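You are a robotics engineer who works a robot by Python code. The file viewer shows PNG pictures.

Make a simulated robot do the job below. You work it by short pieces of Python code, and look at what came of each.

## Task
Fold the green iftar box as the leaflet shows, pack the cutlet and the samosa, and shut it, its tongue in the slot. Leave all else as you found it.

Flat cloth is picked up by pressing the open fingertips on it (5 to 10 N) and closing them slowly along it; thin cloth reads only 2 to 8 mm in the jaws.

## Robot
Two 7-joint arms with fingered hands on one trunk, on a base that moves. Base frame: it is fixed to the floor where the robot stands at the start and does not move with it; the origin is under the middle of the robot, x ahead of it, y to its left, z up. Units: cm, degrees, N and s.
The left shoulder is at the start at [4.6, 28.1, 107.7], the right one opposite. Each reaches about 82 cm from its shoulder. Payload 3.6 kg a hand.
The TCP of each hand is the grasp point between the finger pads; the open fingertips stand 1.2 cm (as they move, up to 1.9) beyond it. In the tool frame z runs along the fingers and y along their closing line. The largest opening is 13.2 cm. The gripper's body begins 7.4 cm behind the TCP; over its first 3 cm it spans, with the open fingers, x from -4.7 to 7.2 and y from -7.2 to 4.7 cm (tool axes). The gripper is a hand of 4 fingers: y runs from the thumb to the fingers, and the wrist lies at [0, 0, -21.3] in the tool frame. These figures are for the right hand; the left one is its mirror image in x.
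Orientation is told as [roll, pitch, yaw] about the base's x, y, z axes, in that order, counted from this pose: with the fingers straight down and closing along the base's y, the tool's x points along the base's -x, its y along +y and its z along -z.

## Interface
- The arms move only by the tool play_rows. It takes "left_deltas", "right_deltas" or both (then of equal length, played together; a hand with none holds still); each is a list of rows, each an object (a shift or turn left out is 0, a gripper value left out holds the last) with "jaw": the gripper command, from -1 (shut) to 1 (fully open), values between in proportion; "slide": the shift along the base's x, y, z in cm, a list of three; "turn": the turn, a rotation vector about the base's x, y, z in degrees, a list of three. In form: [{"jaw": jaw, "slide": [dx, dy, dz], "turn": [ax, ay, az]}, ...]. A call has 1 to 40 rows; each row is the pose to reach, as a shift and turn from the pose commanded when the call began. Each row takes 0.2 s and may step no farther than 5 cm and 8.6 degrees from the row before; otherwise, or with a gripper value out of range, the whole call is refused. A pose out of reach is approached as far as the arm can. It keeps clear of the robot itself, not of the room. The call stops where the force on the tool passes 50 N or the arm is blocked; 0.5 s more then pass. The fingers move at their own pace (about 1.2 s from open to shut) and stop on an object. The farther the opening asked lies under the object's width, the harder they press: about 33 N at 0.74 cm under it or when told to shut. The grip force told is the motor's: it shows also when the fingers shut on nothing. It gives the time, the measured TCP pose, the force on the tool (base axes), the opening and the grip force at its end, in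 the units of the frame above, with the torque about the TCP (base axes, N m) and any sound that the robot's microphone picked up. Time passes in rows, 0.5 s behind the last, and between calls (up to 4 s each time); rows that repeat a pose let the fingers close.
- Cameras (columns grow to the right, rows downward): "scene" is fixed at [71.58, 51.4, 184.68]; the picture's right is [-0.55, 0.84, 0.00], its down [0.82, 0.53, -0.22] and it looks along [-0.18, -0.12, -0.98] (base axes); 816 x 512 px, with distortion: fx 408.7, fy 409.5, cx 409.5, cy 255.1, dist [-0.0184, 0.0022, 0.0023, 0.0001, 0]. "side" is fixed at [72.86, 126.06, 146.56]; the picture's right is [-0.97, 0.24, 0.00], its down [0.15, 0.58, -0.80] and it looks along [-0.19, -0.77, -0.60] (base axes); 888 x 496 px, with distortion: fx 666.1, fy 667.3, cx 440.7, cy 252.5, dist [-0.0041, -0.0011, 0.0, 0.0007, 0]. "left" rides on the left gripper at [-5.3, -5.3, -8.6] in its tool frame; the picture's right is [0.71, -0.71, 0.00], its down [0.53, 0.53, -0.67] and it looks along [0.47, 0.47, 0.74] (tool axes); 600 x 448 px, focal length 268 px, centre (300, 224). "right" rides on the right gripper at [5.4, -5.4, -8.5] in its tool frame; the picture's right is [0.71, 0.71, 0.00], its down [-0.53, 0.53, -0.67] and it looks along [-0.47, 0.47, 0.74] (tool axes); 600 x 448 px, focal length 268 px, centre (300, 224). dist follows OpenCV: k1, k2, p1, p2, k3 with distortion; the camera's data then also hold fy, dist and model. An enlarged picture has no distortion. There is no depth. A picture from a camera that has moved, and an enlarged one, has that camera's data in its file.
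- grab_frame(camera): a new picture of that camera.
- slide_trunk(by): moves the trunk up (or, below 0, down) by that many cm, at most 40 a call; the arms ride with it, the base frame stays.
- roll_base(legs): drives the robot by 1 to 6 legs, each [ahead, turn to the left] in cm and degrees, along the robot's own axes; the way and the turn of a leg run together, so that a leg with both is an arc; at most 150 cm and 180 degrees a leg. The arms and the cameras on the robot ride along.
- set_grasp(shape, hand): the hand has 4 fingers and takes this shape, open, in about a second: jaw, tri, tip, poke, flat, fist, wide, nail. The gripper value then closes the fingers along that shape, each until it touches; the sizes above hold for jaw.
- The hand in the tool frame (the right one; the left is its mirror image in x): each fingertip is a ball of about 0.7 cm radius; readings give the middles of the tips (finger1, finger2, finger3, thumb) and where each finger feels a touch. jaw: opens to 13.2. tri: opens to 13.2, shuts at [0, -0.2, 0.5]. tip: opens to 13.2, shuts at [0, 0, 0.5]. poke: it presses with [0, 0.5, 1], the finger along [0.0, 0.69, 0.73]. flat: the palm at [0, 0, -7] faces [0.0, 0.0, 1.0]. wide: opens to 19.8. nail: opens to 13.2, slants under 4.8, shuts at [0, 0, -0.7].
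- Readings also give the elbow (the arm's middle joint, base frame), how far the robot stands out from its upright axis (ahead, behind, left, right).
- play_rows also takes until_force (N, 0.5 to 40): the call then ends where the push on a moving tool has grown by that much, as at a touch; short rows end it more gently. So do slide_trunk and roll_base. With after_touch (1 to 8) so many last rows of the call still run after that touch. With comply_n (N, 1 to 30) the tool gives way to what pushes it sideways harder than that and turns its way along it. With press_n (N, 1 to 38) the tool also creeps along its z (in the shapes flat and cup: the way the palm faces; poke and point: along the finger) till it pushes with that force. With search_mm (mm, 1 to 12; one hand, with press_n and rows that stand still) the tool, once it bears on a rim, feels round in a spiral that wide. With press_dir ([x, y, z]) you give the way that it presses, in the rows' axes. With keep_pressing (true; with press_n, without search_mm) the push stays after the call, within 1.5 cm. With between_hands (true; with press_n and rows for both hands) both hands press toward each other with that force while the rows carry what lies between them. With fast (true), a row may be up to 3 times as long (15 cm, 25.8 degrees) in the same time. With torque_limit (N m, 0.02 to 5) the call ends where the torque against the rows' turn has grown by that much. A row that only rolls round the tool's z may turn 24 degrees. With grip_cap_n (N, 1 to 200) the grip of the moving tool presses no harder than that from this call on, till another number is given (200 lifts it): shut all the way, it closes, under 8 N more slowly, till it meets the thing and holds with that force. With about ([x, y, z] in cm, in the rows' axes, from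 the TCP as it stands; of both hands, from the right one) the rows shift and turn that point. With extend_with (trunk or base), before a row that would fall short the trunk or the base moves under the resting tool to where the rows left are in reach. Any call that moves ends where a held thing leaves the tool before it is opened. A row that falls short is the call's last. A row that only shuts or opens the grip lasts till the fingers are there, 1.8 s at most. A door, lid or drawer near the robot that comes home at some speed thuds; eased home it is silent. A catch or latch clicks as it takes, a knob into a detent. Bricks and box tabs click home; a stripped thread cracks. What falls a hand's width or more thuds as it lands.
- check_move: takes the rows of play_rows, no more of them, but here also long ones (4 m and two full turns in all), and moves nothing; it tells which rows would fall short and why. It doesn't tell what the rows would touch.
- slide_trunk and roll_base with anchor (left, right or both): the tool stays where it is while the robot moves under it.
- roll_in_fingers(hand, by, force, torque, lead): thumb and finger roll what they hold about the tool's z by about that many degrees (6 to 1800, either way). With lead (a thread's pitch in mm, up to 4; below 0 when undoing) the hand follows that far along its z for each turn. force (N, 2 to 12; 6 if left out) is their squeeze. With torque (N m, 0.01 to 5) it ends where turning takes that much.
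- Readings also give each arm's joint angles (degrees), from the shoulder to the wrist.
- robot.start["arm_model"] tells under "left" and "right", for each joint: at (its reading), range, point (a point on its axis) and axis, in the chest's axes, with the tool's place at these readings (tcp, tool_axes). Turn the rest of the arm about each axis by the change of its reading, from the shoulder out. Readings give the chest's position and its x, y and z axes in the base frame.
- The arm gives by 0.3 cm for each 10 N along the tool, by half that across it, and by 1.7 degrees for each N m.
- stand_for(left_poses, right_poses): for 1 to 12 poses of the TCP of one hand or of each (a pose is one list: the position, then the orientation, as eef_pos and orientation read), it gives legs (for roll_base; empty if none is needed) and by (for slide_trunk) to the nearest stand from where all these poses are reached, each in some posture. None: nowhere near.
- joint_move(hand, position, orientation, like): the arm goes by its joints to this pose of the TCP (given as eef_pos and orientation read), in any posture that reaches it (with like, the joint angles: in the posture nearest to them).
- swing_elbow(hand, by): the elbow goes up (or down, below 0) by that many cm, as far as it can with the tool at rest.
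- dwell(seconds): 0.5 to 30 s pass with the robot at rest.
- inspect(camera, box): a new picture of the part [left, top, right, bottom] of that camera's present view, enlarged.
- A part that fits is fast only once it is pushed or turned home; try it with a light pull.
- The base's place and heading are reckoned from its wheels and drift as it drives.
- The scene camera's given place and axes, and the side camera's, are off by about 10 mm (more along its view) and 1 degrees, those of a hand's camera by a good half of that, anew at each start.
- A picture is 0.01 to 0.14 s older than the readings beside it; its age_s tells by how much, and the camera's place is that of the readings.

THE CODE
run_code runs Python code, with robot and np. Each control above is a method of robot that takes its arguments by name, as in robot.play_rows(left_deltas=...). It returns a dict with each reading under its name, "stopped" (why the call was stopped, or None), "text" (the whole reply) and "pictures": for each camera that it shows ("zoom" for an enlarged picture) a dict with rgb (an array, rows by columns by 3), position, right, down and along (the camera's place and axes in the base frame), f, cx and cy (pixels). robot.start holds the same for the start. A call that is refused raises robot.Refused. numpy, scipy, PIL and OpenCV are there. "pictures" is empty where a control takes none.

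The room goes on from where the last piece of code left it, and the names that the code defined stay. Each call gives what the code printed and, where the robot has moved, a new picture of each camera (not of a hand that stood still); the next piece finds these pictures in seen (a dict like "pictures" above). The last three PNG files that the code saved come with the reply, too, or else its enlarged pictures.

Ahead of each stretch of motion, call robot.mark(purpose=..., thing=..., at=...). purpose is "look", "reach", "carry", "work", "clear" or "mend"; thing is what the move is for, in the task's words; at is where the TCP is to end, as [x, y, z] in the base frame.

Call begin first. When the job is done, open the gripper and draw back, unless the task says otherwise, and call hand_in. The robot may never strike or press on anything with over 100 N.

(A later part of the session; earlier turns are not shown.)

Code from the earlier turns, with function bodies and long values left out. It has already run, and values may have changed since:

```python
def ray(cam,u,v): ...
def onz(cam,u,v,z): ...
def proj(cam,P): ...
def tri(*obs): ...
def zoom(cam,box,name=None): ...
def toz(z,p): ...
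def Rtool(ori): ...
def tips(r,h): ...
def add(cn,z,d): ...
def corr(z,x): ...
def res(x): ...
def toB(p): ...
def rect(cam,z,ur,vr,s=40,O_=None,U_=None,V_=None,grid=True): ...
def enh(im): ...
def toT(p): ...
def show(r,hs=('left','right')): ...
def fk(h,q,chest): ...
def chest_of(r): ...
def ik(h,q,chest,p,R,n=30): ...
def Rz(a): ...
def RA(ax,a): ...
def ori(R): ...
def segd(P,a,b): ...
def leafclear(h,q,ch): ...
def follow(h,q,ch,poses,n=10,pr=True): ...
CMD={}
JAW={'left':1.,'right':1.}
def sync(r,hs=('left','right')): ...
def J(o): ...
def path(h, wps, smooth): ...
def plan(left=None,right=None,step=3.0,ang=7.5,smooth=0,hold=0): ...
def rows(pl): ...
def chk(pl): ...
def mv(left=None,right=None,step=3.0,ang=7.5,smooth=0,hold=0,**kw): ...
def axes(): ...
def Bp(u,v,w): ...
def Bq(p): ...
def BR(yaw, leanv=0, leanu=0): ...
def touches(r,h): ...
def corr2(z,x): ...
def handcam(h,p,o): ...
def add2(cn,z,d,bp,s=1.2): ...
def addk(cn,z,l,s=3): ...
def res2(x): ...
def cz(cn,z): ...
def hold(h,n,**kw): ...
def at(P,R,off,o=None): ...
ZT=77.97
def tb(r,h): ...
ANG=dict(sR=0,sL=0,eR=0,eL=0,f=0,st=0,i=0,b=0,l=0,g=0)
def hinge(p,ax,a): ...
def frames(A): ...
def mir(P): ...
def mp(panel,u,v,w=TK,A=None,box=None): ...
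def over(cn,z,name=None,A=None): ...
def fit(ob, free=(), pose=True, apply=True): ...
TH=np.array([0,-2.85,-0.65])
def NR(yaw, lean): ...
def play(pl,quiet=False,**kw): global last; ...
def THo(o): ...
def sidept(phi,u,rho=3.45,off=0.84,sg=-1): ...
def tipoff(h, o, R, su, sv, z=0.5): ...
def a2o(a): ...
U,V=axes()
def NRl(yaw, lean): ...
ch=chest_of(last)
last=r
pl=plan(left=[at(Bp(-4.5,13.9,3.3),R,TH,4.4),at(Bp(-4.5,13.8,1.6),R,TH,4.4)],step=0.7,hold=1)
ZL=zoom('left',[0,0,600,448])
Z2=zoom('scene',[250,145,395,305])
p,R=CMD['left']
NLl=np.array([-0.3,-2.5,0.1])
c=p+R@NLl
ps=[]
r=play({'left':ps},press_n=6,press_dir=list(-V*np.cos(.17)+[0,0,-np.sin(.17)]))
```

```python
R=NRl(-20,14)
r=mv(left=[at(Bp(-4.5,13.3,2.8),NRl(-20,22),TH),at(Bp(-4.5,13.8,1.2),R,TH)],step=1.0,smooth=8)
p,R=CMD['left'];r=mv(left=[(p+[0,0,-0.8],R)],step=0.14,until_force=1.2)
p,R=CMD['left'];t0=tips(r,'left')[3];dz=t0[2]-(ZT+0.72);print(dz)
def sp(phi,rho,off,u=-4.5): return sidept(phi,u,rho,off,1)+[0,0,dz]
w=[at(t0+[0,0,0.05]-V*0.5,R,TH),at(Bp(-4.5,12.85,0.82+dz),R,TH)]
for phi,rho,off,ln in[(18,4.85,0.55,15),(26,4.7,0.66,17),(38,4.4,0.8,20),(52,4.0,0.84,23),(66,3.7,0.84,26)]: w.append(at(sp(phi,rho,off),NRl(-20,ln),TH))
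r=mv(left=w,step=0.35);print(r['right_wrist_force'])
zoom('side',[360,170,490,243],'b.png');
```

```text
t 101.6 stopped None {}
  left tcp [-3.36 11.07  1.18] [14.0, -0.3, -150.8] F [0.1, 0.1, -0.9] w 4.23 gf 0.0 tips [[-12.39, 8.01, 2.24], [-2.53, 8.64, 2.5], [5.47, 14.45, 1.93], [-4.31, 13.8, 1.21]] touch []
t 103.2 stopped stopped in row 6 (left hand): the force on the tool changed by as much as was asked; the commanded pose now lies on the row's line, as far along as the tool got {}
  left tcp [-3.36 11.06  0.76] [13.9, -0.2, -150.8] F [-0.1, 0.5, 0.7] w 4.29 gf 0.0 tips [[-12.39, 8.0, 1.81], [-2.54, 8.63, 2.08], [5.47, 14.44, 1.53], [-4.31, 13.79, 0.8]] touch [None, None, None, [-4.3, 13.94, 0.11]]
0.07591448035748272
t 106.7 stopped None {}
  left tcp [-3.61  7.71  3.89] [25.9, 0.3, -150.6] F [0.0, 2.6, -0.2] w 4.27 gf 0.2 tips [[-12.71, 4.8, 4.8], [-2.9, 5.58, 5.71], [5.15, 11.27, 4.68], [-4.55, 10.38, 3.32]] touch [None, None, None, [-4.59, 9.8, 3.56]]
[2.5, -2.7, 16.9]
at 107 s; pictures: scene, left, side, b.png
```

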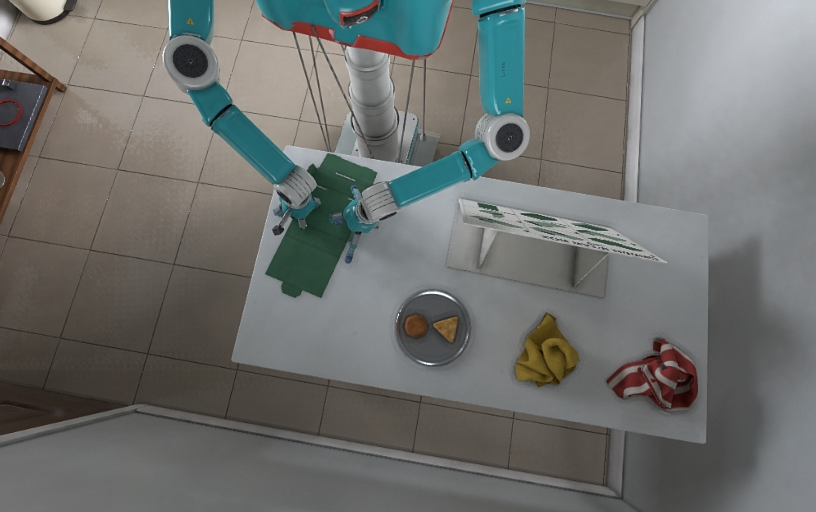

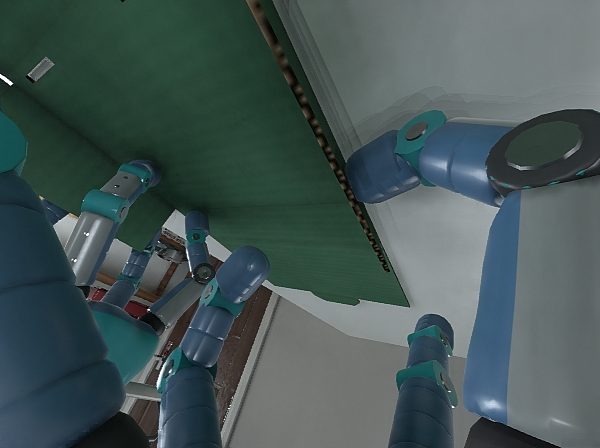

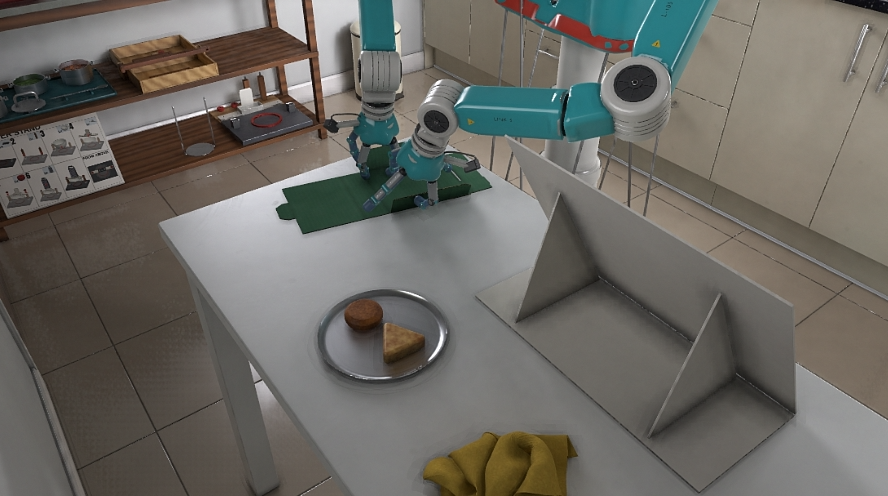

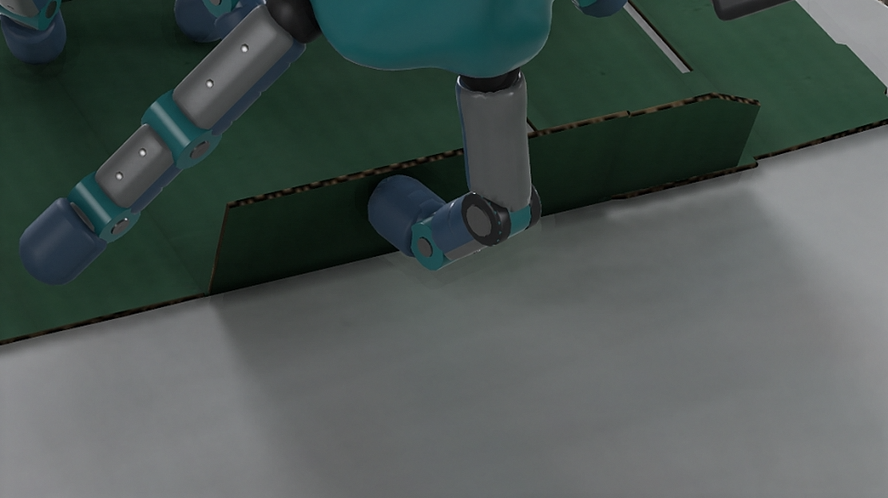

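```python
w=[at(sp(phi,rho,0.84),NRl(-20,ln),THo(o),o) for phi,rho,ln,o in[(80,3.6,29,4.0),(95,3.5,32,3.5),(110,3.5,34,3.0),(123,3.45,35,2.5),(133,3.4,35,2.3),(142,3.4,35,2.3)]]
pl=plan(left=w,step=0.7,hold=3);chk(pl)
r=play(pl);print(r['right_wrist_force'],leafclear('left',r['left_joint angles'],chest_of(r)))
Z3=zoom('side',[350,160,490,238]);over('side',Z3,'b.png',dict(ANG,sL=142));
```

```text
rows 9 every row is in reach
left fingertips at the last pose, as now bent (base frame): [[45.3, 15.1, 82.3], [54.9, 17.8, 83.6], [61.9, 24.5, 82.0], [52.6, 21.8, 80.4]]
left model q [ 40.  28. -56.  81.  67. -53. -33.] elb [ 23.  44. 104.] leaf [18.2 11.4 17.4] err 0.01
t 109.0 stopped None {'left_mean force': [-0.08, 1.74, 3.62], 'right_mean force': [2.7, -2.55, 16.1]}
  left tcp [-3.93  4.2   3.53] [34.8, 0.0, -150.1] F [-0.5, 2.5, 2.5] w 2.55 gf 0.1 tips [[-13.05, 1.36, 4.42], [-3.63, 3.15, 5.2], [4.92, 8.08, 4.25], [-4.62, 6.11, 2.77]] touch [None, None, None, [-4.79, 5.34, 2.41]]
[2.2, -2.0, 15.5] [18.4, 12.1, 18.6]
at 109 s; pictures: scene, left, side, b.png
```

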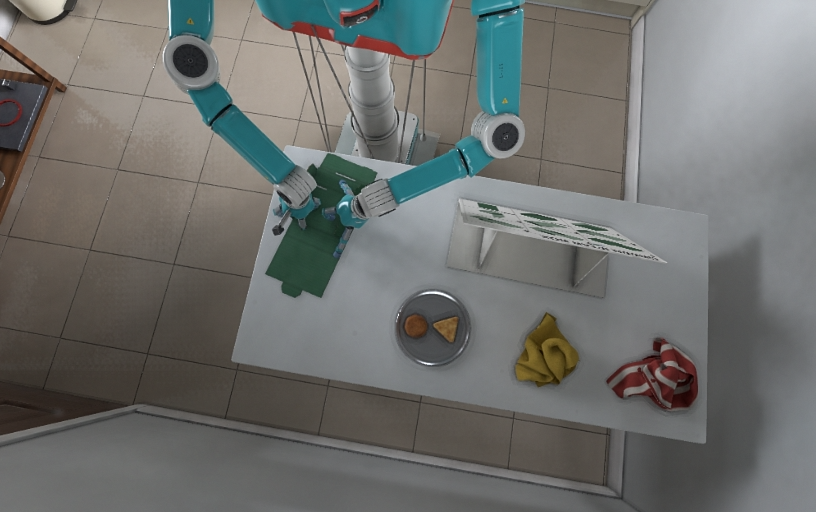

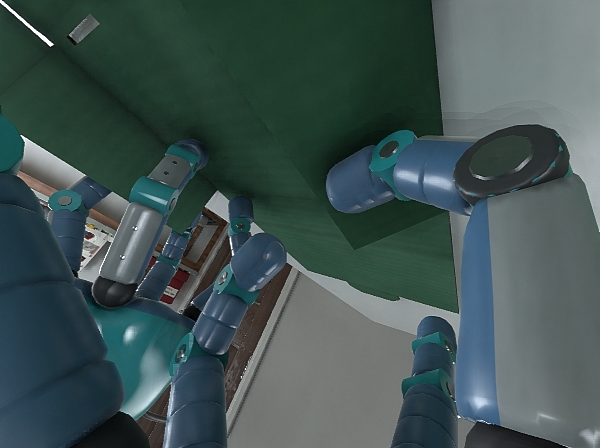

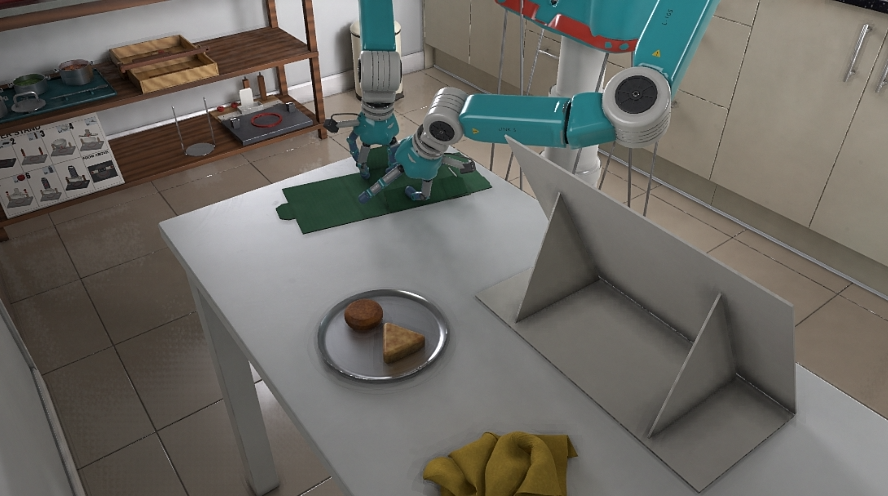

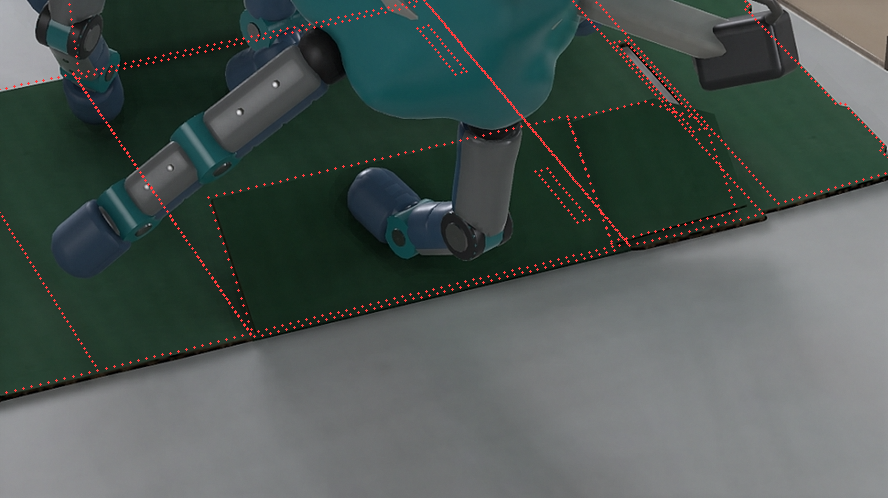

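```python
def earpt(psi,phi,sg,a=3.0,rho=2.6,off=0.84):
    s=np.radians(psi);f=np.radians(phi)
    fw=a*np.cos(s)+off*np.sin(s);n=a*np.sin(s)-off*np.cos(s)
    return Bp(-11.46-fw,sg*(8.05+rho*np.cos(f)-n*np.sin(f)),0.15+rho*np.sin(f)+n*np.cos(f))
robot.mark(purpose='reach',thing='green iftar box, left ear',at=list(at(earpt(-10,72,1),NRl(-55,48),THo(2.8))[0]))
RE=NRl(-55,48)
w=[at(Bp(-4.6,7.4,3.9),NRl(-20,35),THo(2.3),2.3),at(Bp(-4.8,9.4,4.0),NRl(-20,36),THo(2.5),2.5),at(Bp(-6,11.5,3.7),NRl(-25,38),THo(2.8),2.8),at(Bp(-13.5,11.6,3.0),RE,THo(2.8),2.8),at(earpt(-12,72,1),RE,THo(2.8),2.8)]
pl=plan(left=w,step=1.6,smooth=8);chk(pl)
r=play(pl)
Z1=zoom('scene',[290,150,400,260]);ANG.update(sL=72,sR=78);over('scene',Z1,'a.png');Z3=zoom('side',[370,150,510,235]);over('side',Z3,'b.png');
```

```text
rows 10 every row is in reach
left fingertips at the last pose, as now bent (base frame): [[39.6, 14.6, 82.0], [45.1, 22.6, 83.1], [48.0, 31.9, 81.8], [42.8, 23.7, 80.1]]
left model q [  5.  31. -43. 112.  20. -45.   8.] elb [ 5. 44. 97.] leaf [18.6  9.7 12.3] err 0.0
t 111.5 stopped None {}
  left tcp [-12.57   9.01   3.31] [48.6, -0.1, -115.5] F [-0.2, -0.8, 0.2] w 2.81 gf 0.0 tips [[-18.62, 1.6, 4.07], [-11.87, 8.57, 5.22], [-7.61, 17.32, 3.86], [-14.04, 10.1, 2.23]] touch []
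at 112 s; pictures: scene, left, side, a.png, b.png
```

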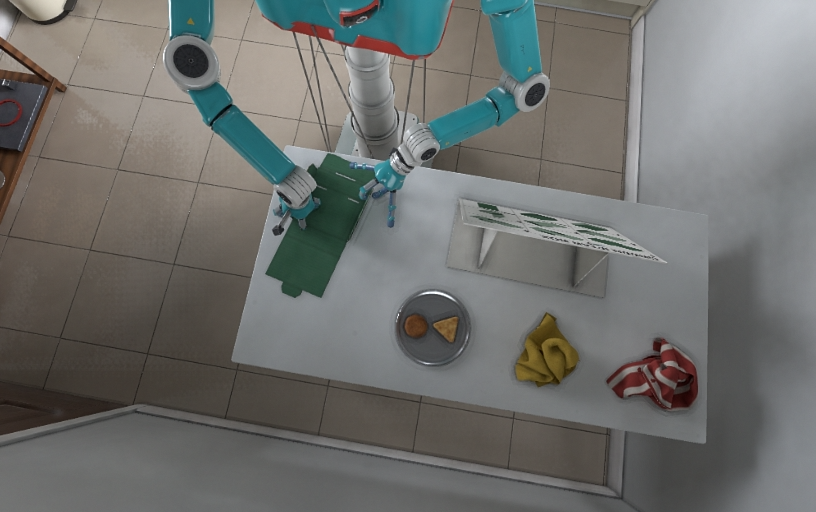

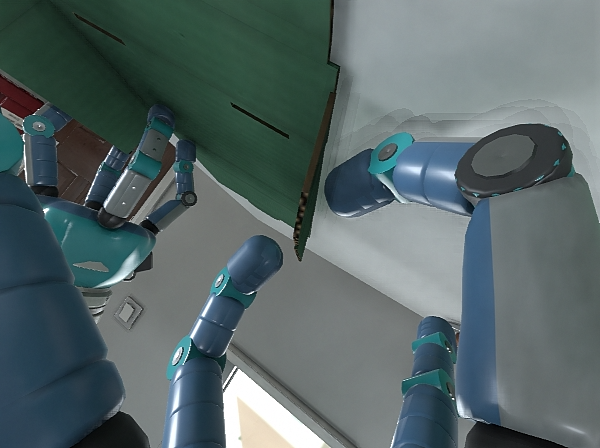

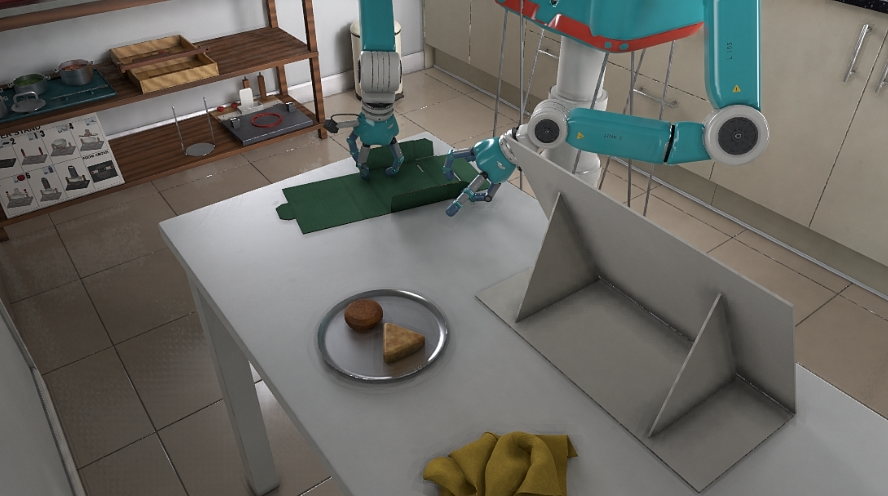

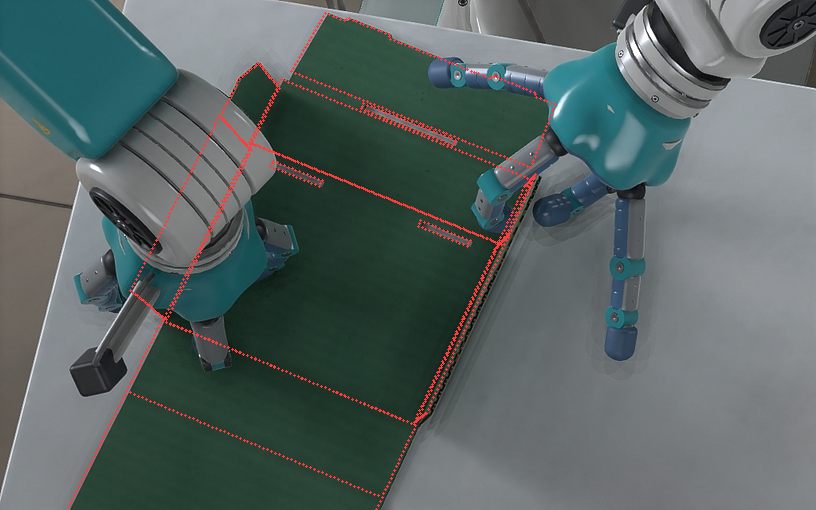

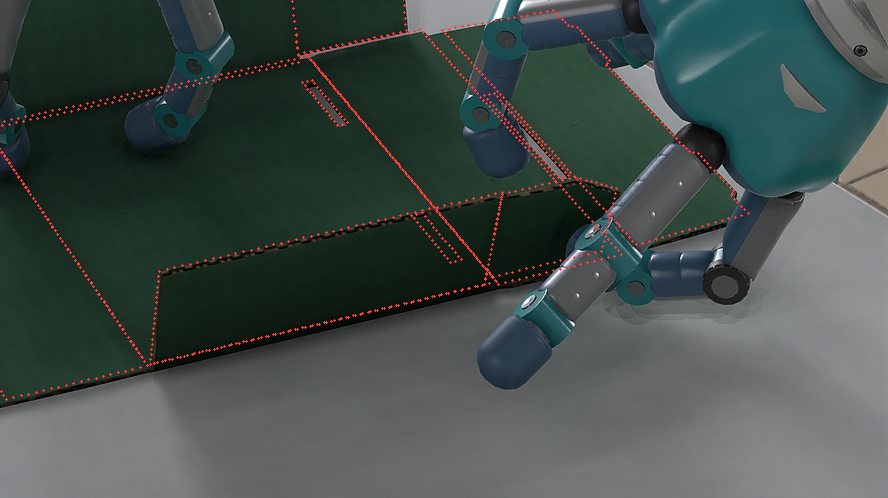

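```python
robot.mark(purpose='work',thing='green iftar box, left ear',at=list(at(earpt(142,68,1),RE,THo(2.8))[0]))
w=[at(earpt(psi,phi,1),RE,THo(2.8),2.8) for psi,phi in[(5,73),(25,77),(45,78),(65,77),(85,74),(105,70),(122,67),(135,65),(144,64)]]
r=mv(left=w,step=0.8,hold=2)
Z1=zoom('scene',[320,165,400,225],'c.png');A=dict(ANG,eL=140,sL=64);over('scene',Z1,'a.png',A);Z3=zoom('side',[380,150,500,225]);over('side',Z3,'b.png',A);
```

```text
t 114.5 stopped None {'left_mean force': [-0.62, -0.41, 0.58], 'right_mean force': [2.75, -1.7, 14.88]}
  left tcp [-7.87  6.02  4.66] [47.5, -0.2, -115.5] F [-1.5, -1.0, 1.4] w 2.81 gf 0.0 tips [[-13.91, -1.4, 5.45], [-7.14, 5.57, 6.55], [-2.9, 14.32, 5.21], [-9.44, 7.11, 3.47]] touch [None, None, None, [-10.38, 8.48, 2.29]]
at 115 s; pictures: scene, left, side, c.png, a.png, b.png
```

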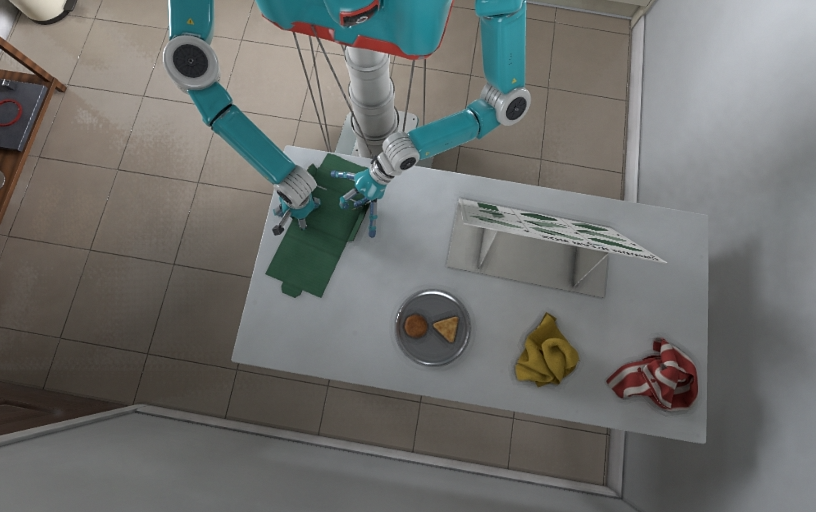

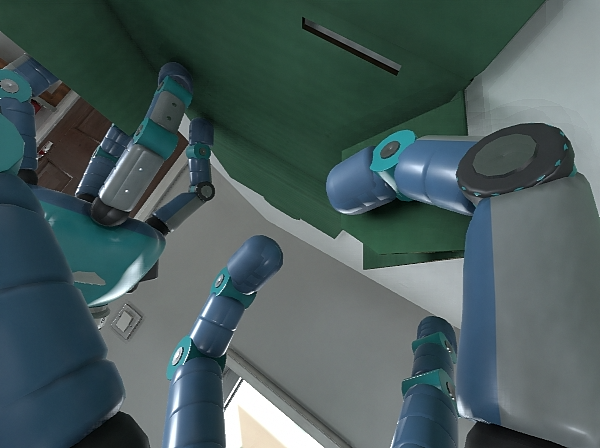

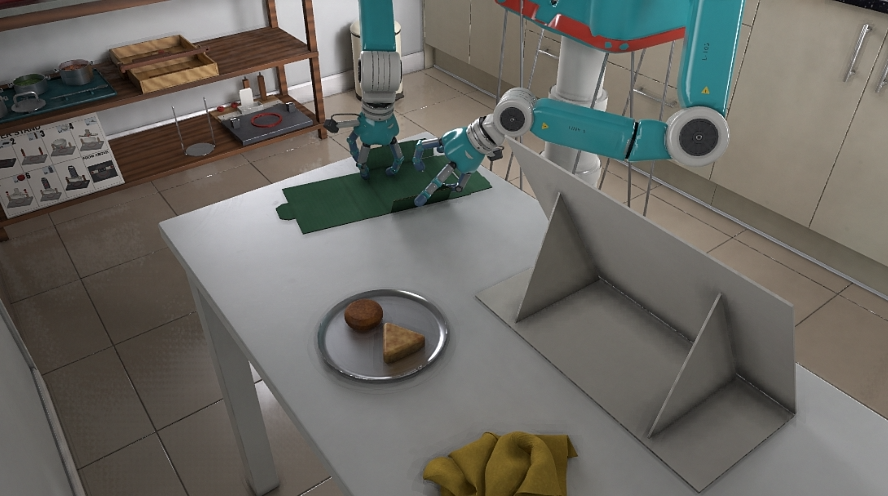

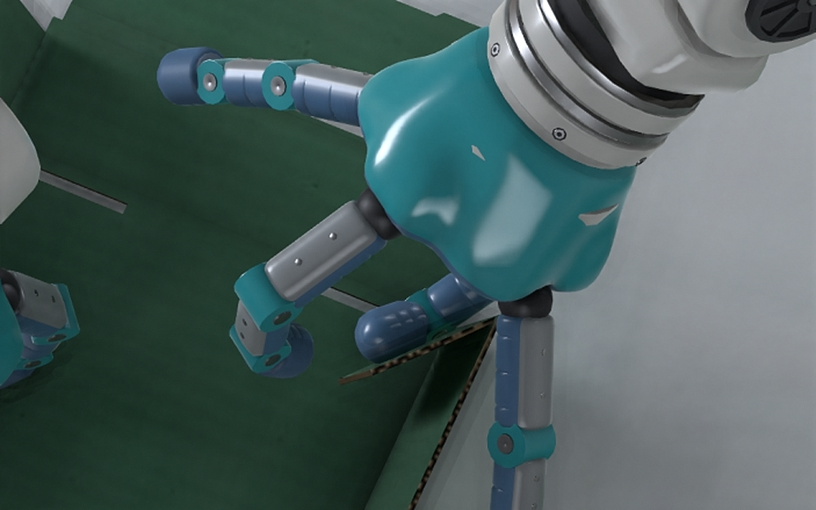

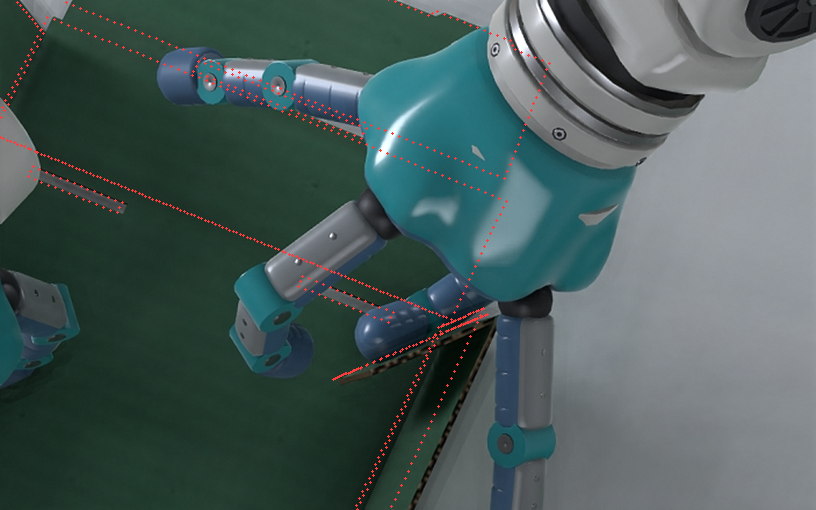

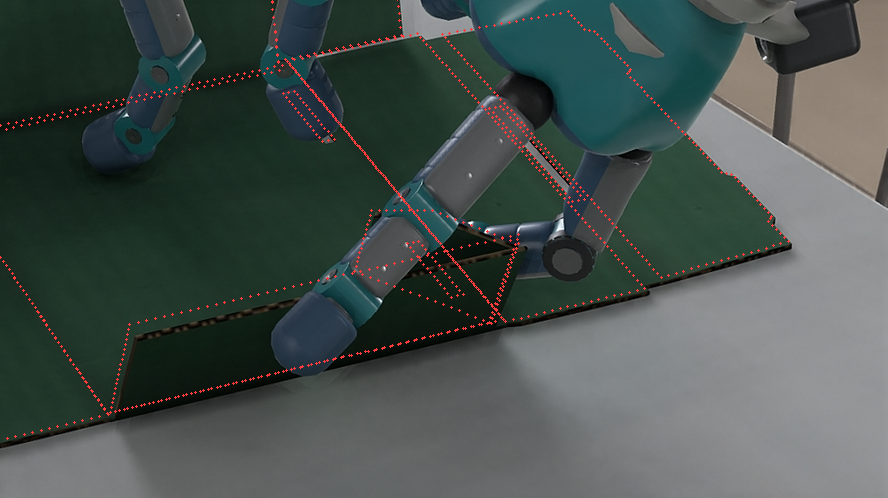

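```python
def NF(lean,yaw=-90): return NRl(yaw,lean)
robot.mark(purpose='reach',thing='green iftar box, right ear',at=list(at(earpt(-12,78,-1),NF(40),THo(2.2))[0]))
w=[at(Bp(-11.6,6.0,3.9),RE,THo(2.8),2.8),at(Bp(-14.2,4.5,5.2),NRl(-62,44),THo(2.6),2.6),at(Bp(-14.8,-6,6.6),NF(36),THo(2.2),2.2),at(Bp(-14.6,-10.8,6.0),NF(36),THo(2.2),2.2),at(earpt(-16,78,-1,2.8,2.9),NF(40),THo(2.2),2.2)]
pl=plan(left=w,step=2.0,smooth=8);chk(pl)
CMD_=dict(CMD);J_=dict(JAW)
w2=[at(earpt(psi,phi,-1,a,2.8),NF(ln),THo(o),o) for psi,phi,a,ln,o in[(5,79,2.8,41,2.2),(25,82,2.8,43,2.2),(45,83,2.8,46,2.2),(65,82,2.7,49,2.2),(85,80,2.6,52,2.0),(105,78,2.5,55,1.8),(122,77,2.5,57,1.8),(134,76,2.5,58,1.8),(142,76,2.5,58,1.8)]]
chk(plan(left=w+w2,step=2.0))
```

```text
rows 12 every row is in reach
left fingertips at the last pose, as now bent (base frame): [[48.9, -5.7, 82.0], [49.0, 4.1, 83.1], [45.8, 13.3, 82.0], [46.0, 3.6, 80.4]]
left model q [  9. -13. -55.  85. -32. -75.  52.] elb [13. 21. 95.] leaf [27.1 19.5 20.8] err 0.0
rows 16 every row is in reach
left fingertips at the last pose, as now bent (base frame): [[51.6, -1.6, 82.9], [51.3, 8.1, 84.5], [48.5, 17.4, 82.9], [49.2, 7.8, 80.9]]
left model q [  7.  -7. -56.  86. -47. -60.  62.] elb [11. 24. 94.] leaf [27.2 19.5 20.8] err 0.0
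at 115 s; pictures: scene, side
```

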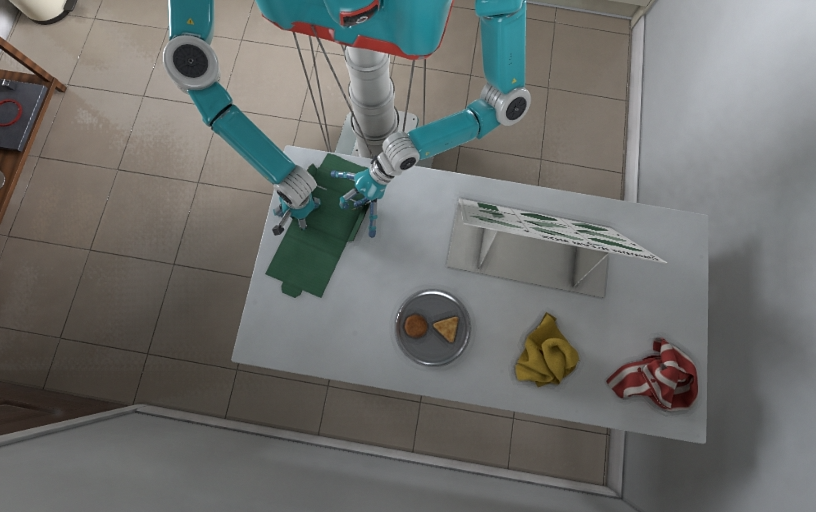

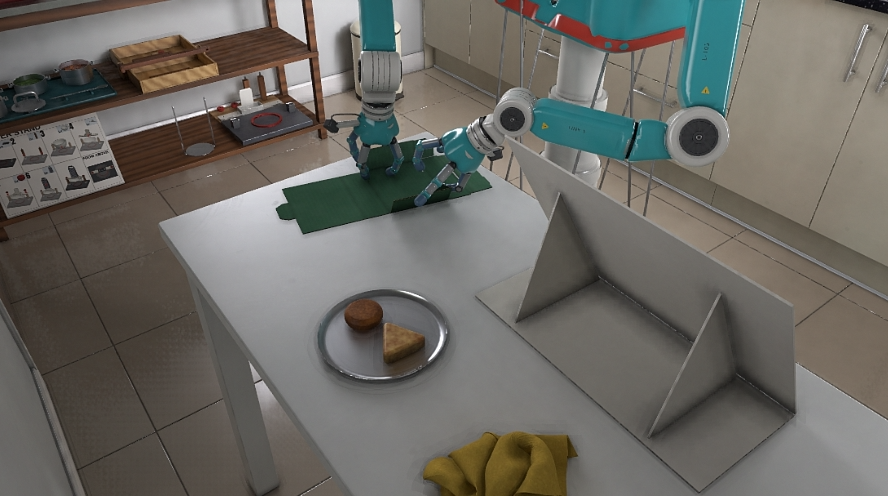

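```python
r=play(pl);print(r['left_joint angles'],r['left_elbow'])
ANG.update(eL=70,sL=72);Z1=zoom('scene',[290,150,400,240]);over('scene',Z1,'a.png');Z3=zoom('side',[380,130,520,220]);over('side',Z3,'b.png');
```

```text
t 118.2 stopped None {}
  left tcp [-12.33 -10.26   3.33] [40.2, 0.2, -80.3] F [-0.8, -0.7, 0.7] w 2.27 gf 0.1 tips [[-12.7, -19.26, 3.7], [-11.38, -10.34, 5.06], [-12.64, -1.12, 3.78], [-14.12, -10.3, 2.72]] touch []
[29.8, -3.5, -72.5, 86.1, -12.4, -84.7, 74.7] [21.28, 27.2, 97.45]
at 118 s; pictures: scene, left, side, a.png, b.png
```

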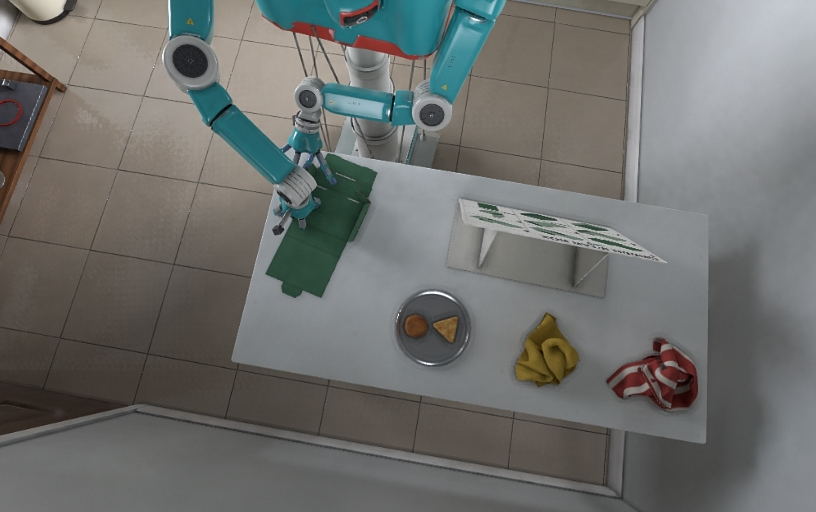

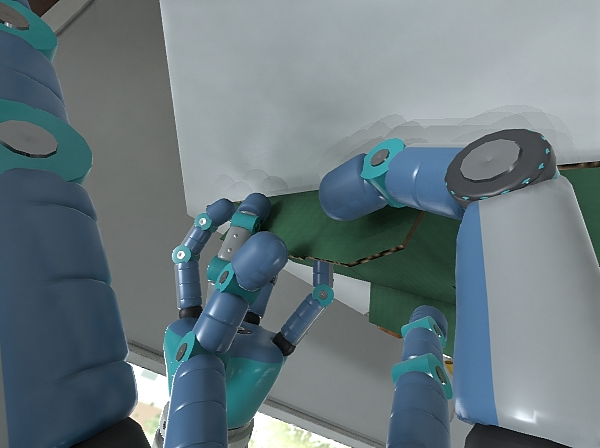

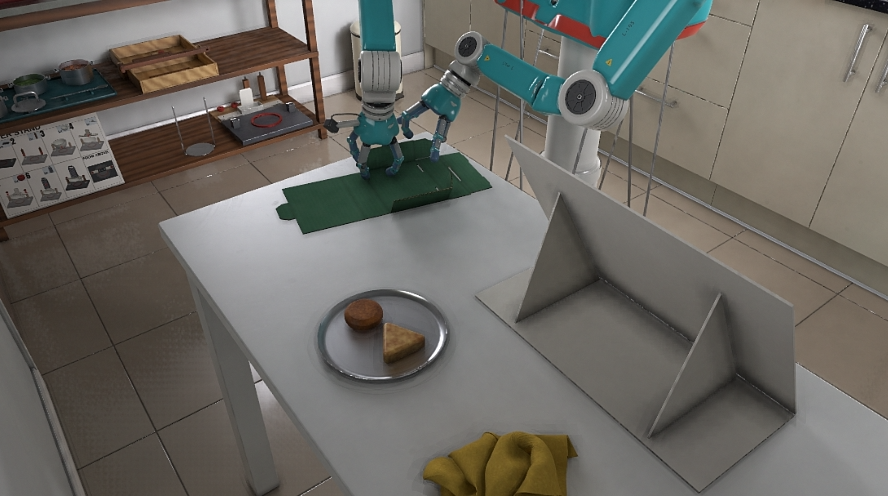

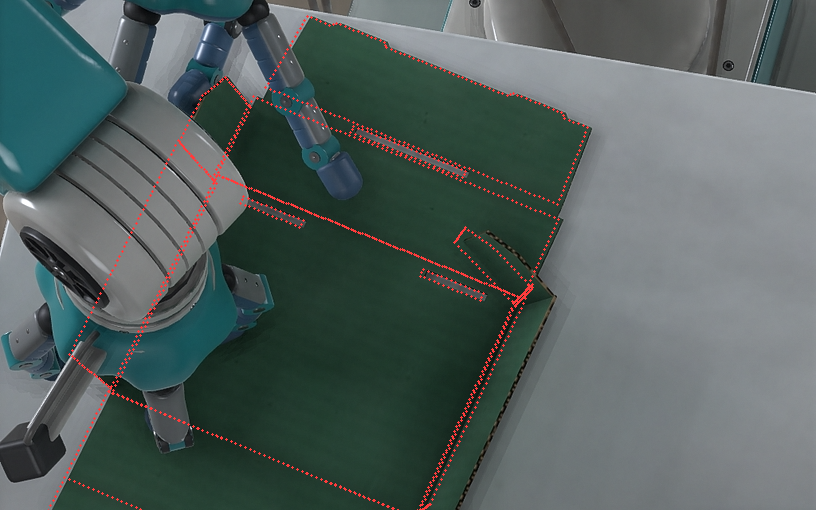

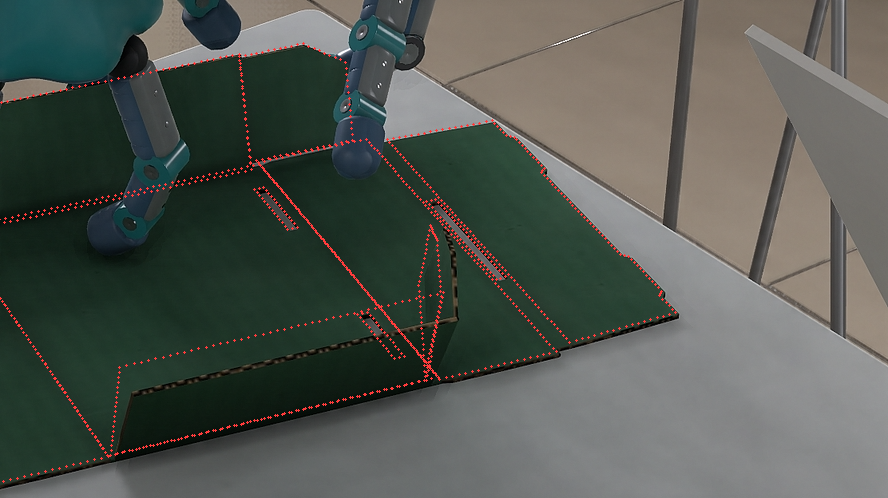

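```python
fit([('scene',Z1,dict(sLf=(553,296),eLa=(487,233))),('side',Z3,dict(sLf=(456,318),sLb=(132,392),eLb=(432,226)))],free=('sL','eL'),pose=False)
robot.mark(purpose='work',thing='green iftar box, right ear',at=list(w2[-1][0]))
pl=plan(left=w2,step=0.8,hold=2);print(robot.check_move(**rows(pl))['text'][:200])
r=play(pl);print(r['right_wrist_force'],tb(r,'right'))
A=dict(ANG,eR=140,sR=78);Z3=zoom('side',[370,110,510,200],'c.png');over('side',Z3,'b.png',A);over('left',zoom('left',[0,0,600,448]),'a.png',A);
```

```text
pose [58.41 16.05] 9.53 {'sL': 58.8, 'eL': 75.1} res [-0.12 -0.05  1.21  1.27 -0.05 -0.06 -0.08  0.01  0.01  0.05]
every row is in reach
left fingertips at the last pose, as now bent (base frame): [[52.1, -0.9, 82.6], [51.4, 8.2, 84.3], [49.2, 17.1, 82.6], [49.5, 7.9, 81.2]]
t 121.1 stopped None {'left_mean force': [-4.0, -7.31, 4.65], 'right_mean force': [4.61, 3.5, 14.81]}
  left tcp [-8.97 -7.04  4.58] [57.5, -0.6, -80.7] F [-4.2, -8.3, 3.4] w 1.86 gf 0.2 tips [[-9.85, -16.63, 5.19], [-8.67, -7.06, 6.3], [-9.79, 2.65, 4.99], [-10.33, -7.02, 3.31]] touch [None, None, None, [-11.56, -6.59, 2.14]]
[4.4, 3.5, 14.8] [None, None, [-4.16, -4.18, 0.23], None]
at 121 s; pictures: scene, left, side, c.png, b.png, a.png
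```

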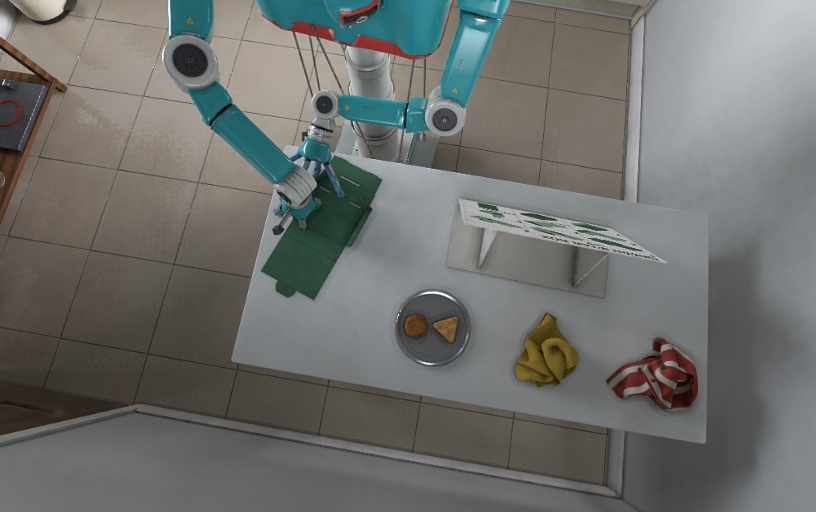

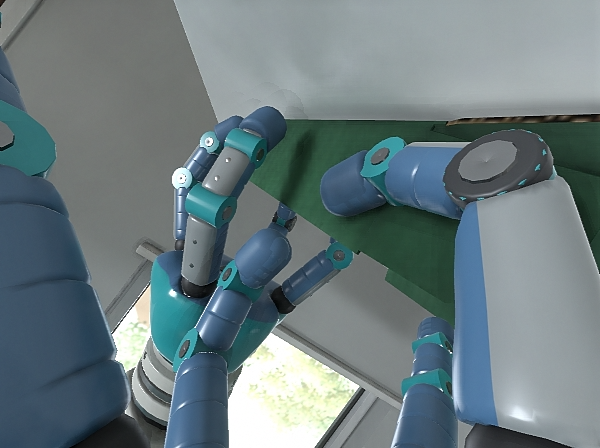

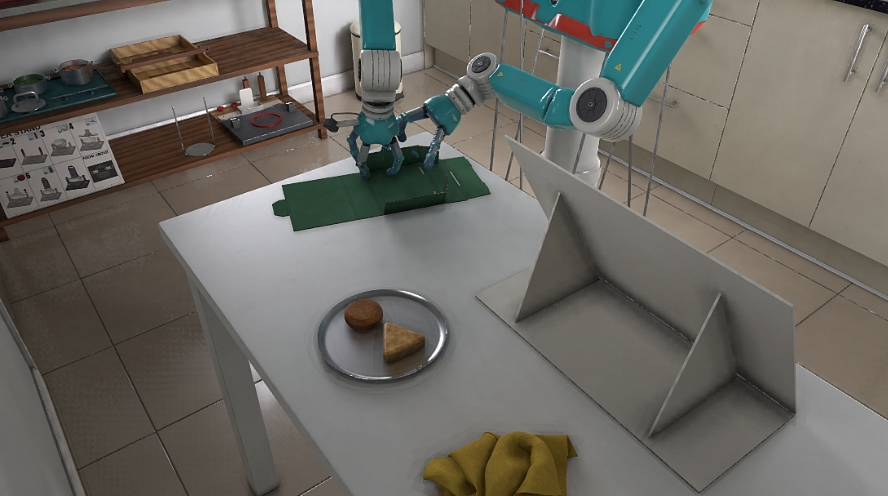

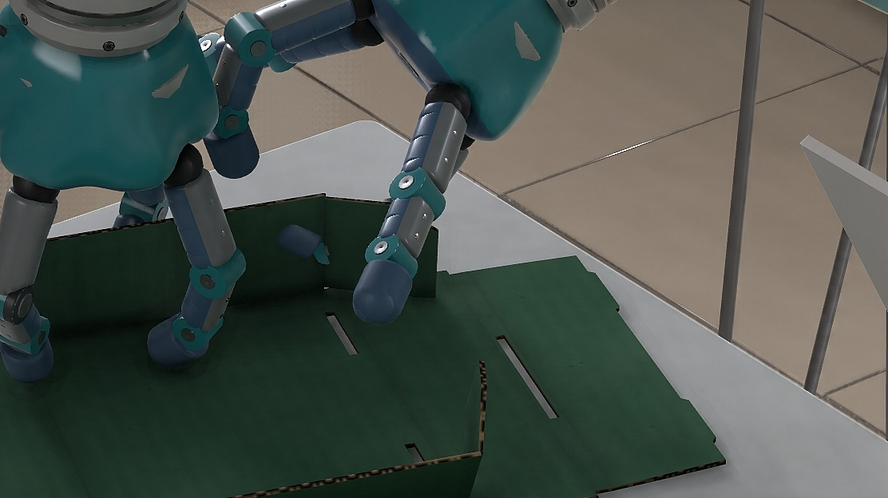

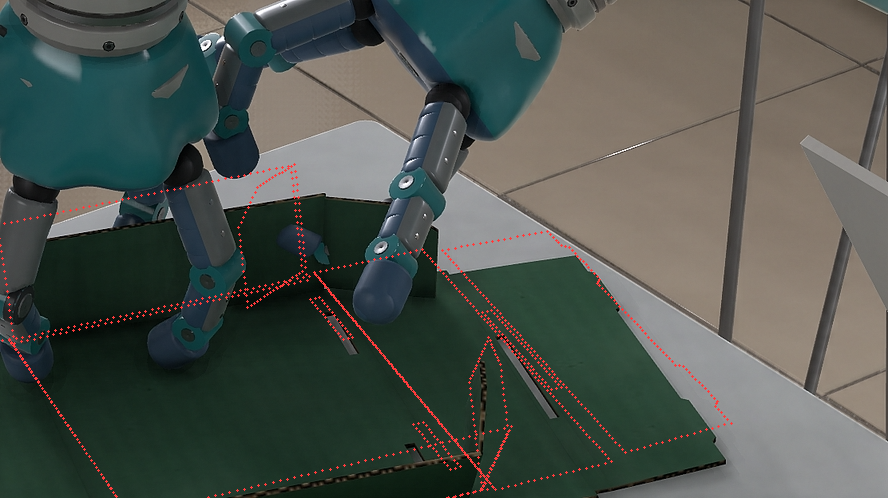

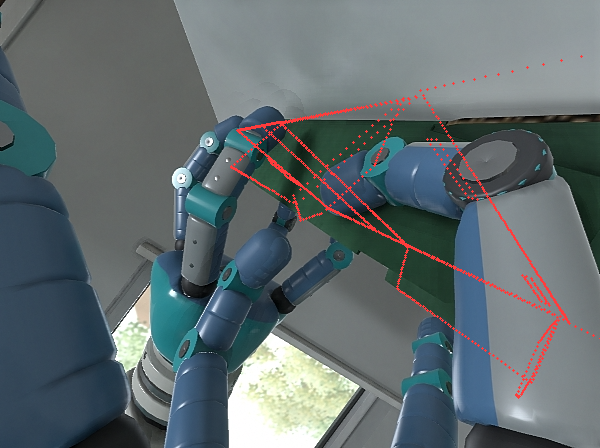

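```python
Z2=zoom('scene',[250,145,395,305],'a.png');Z4=zoom('side',[395,128,465,178],'b.png');ZR=zoom('right',[150,100,450,400],'c.png')
print(last['left_fingertips'],last.get('left_touch'))
```

```text
[[-9.6, -0.02, -0.98], [-0.04, 1.61, -0.67], [9.68, -0.03, -1.0], [0.03, -1.8, -0.47]] [None, None, None, [0.46, -3.45, -0.88]]
at 121 s; pictures: a.png, b.png, c.png
```

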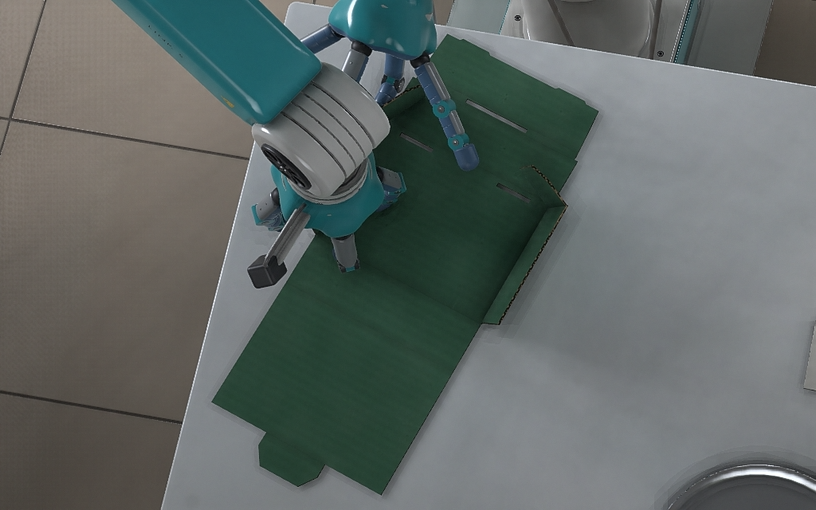

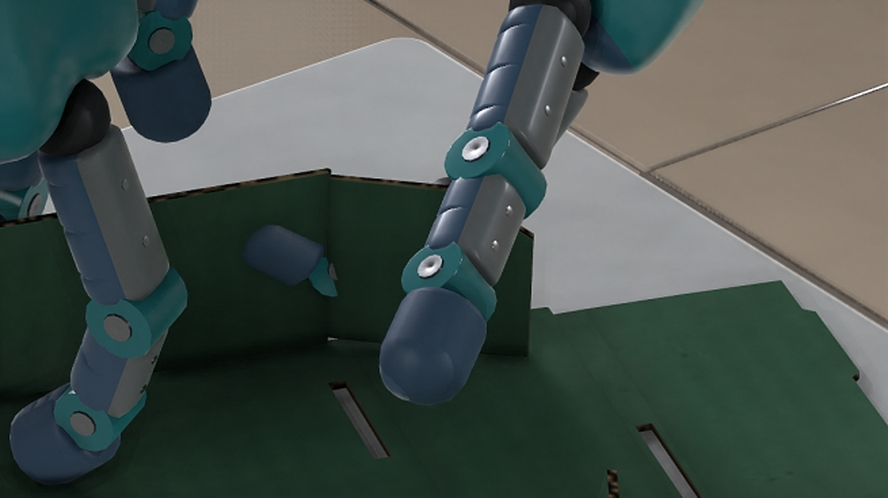

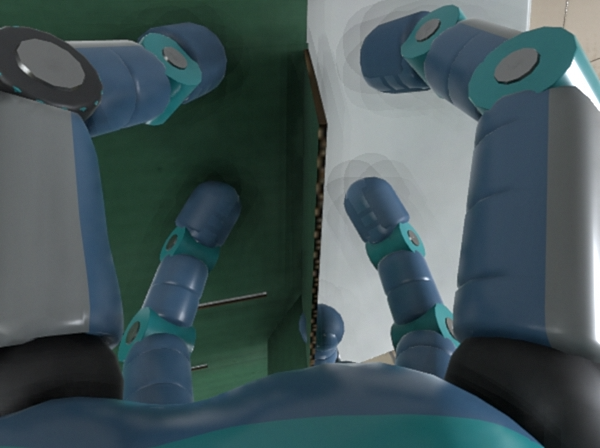

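```python
robot.mark(purpose='mend',thing='green iftar box, right ear',at=list(at(earpt(-10,78,-1),NF(44),THo(3.6))[0]))
sync(last,('left',));p,R=CMD['left']
r=mv(left=[at(Bp(-10.8,-8.6,3.2),NF(56),THo(2.6),2.6),at(Bp(-12.0,-10.2,3.0),NF(50),THo(3.4),3.4),at(Bp(-14.2,-10.0,2.5),NF(44),THo(3.6),3.6)],step=1.2,smooth=8)
Z2=zoom('scene',[250,145,395,305],'a.png');Z3=zoom('side',[255,115,505,245],'b.png');ZR=zoom('right',[0,0,600,448],'c.png');print(r['right_wrist_force'])
```

```text
t 122.6 stopped None {}
  left tcp [-11.62  -9.57   3.54] [44.6, 0.4, -80.6] F [0.0, 0.4, 0.7] w 3.45 gf 0.1 tips [[-12.34, -19.17, 4.16], [-10.31, -9.55, 5.81], [-12.32, 0.11, 4.3], [-13.81, -9.53, 2.22]] touch []
[1.3, 3.2, 14.9]
at 123 s; pictures: scene, left, side, a.png, b.png, c.png
```

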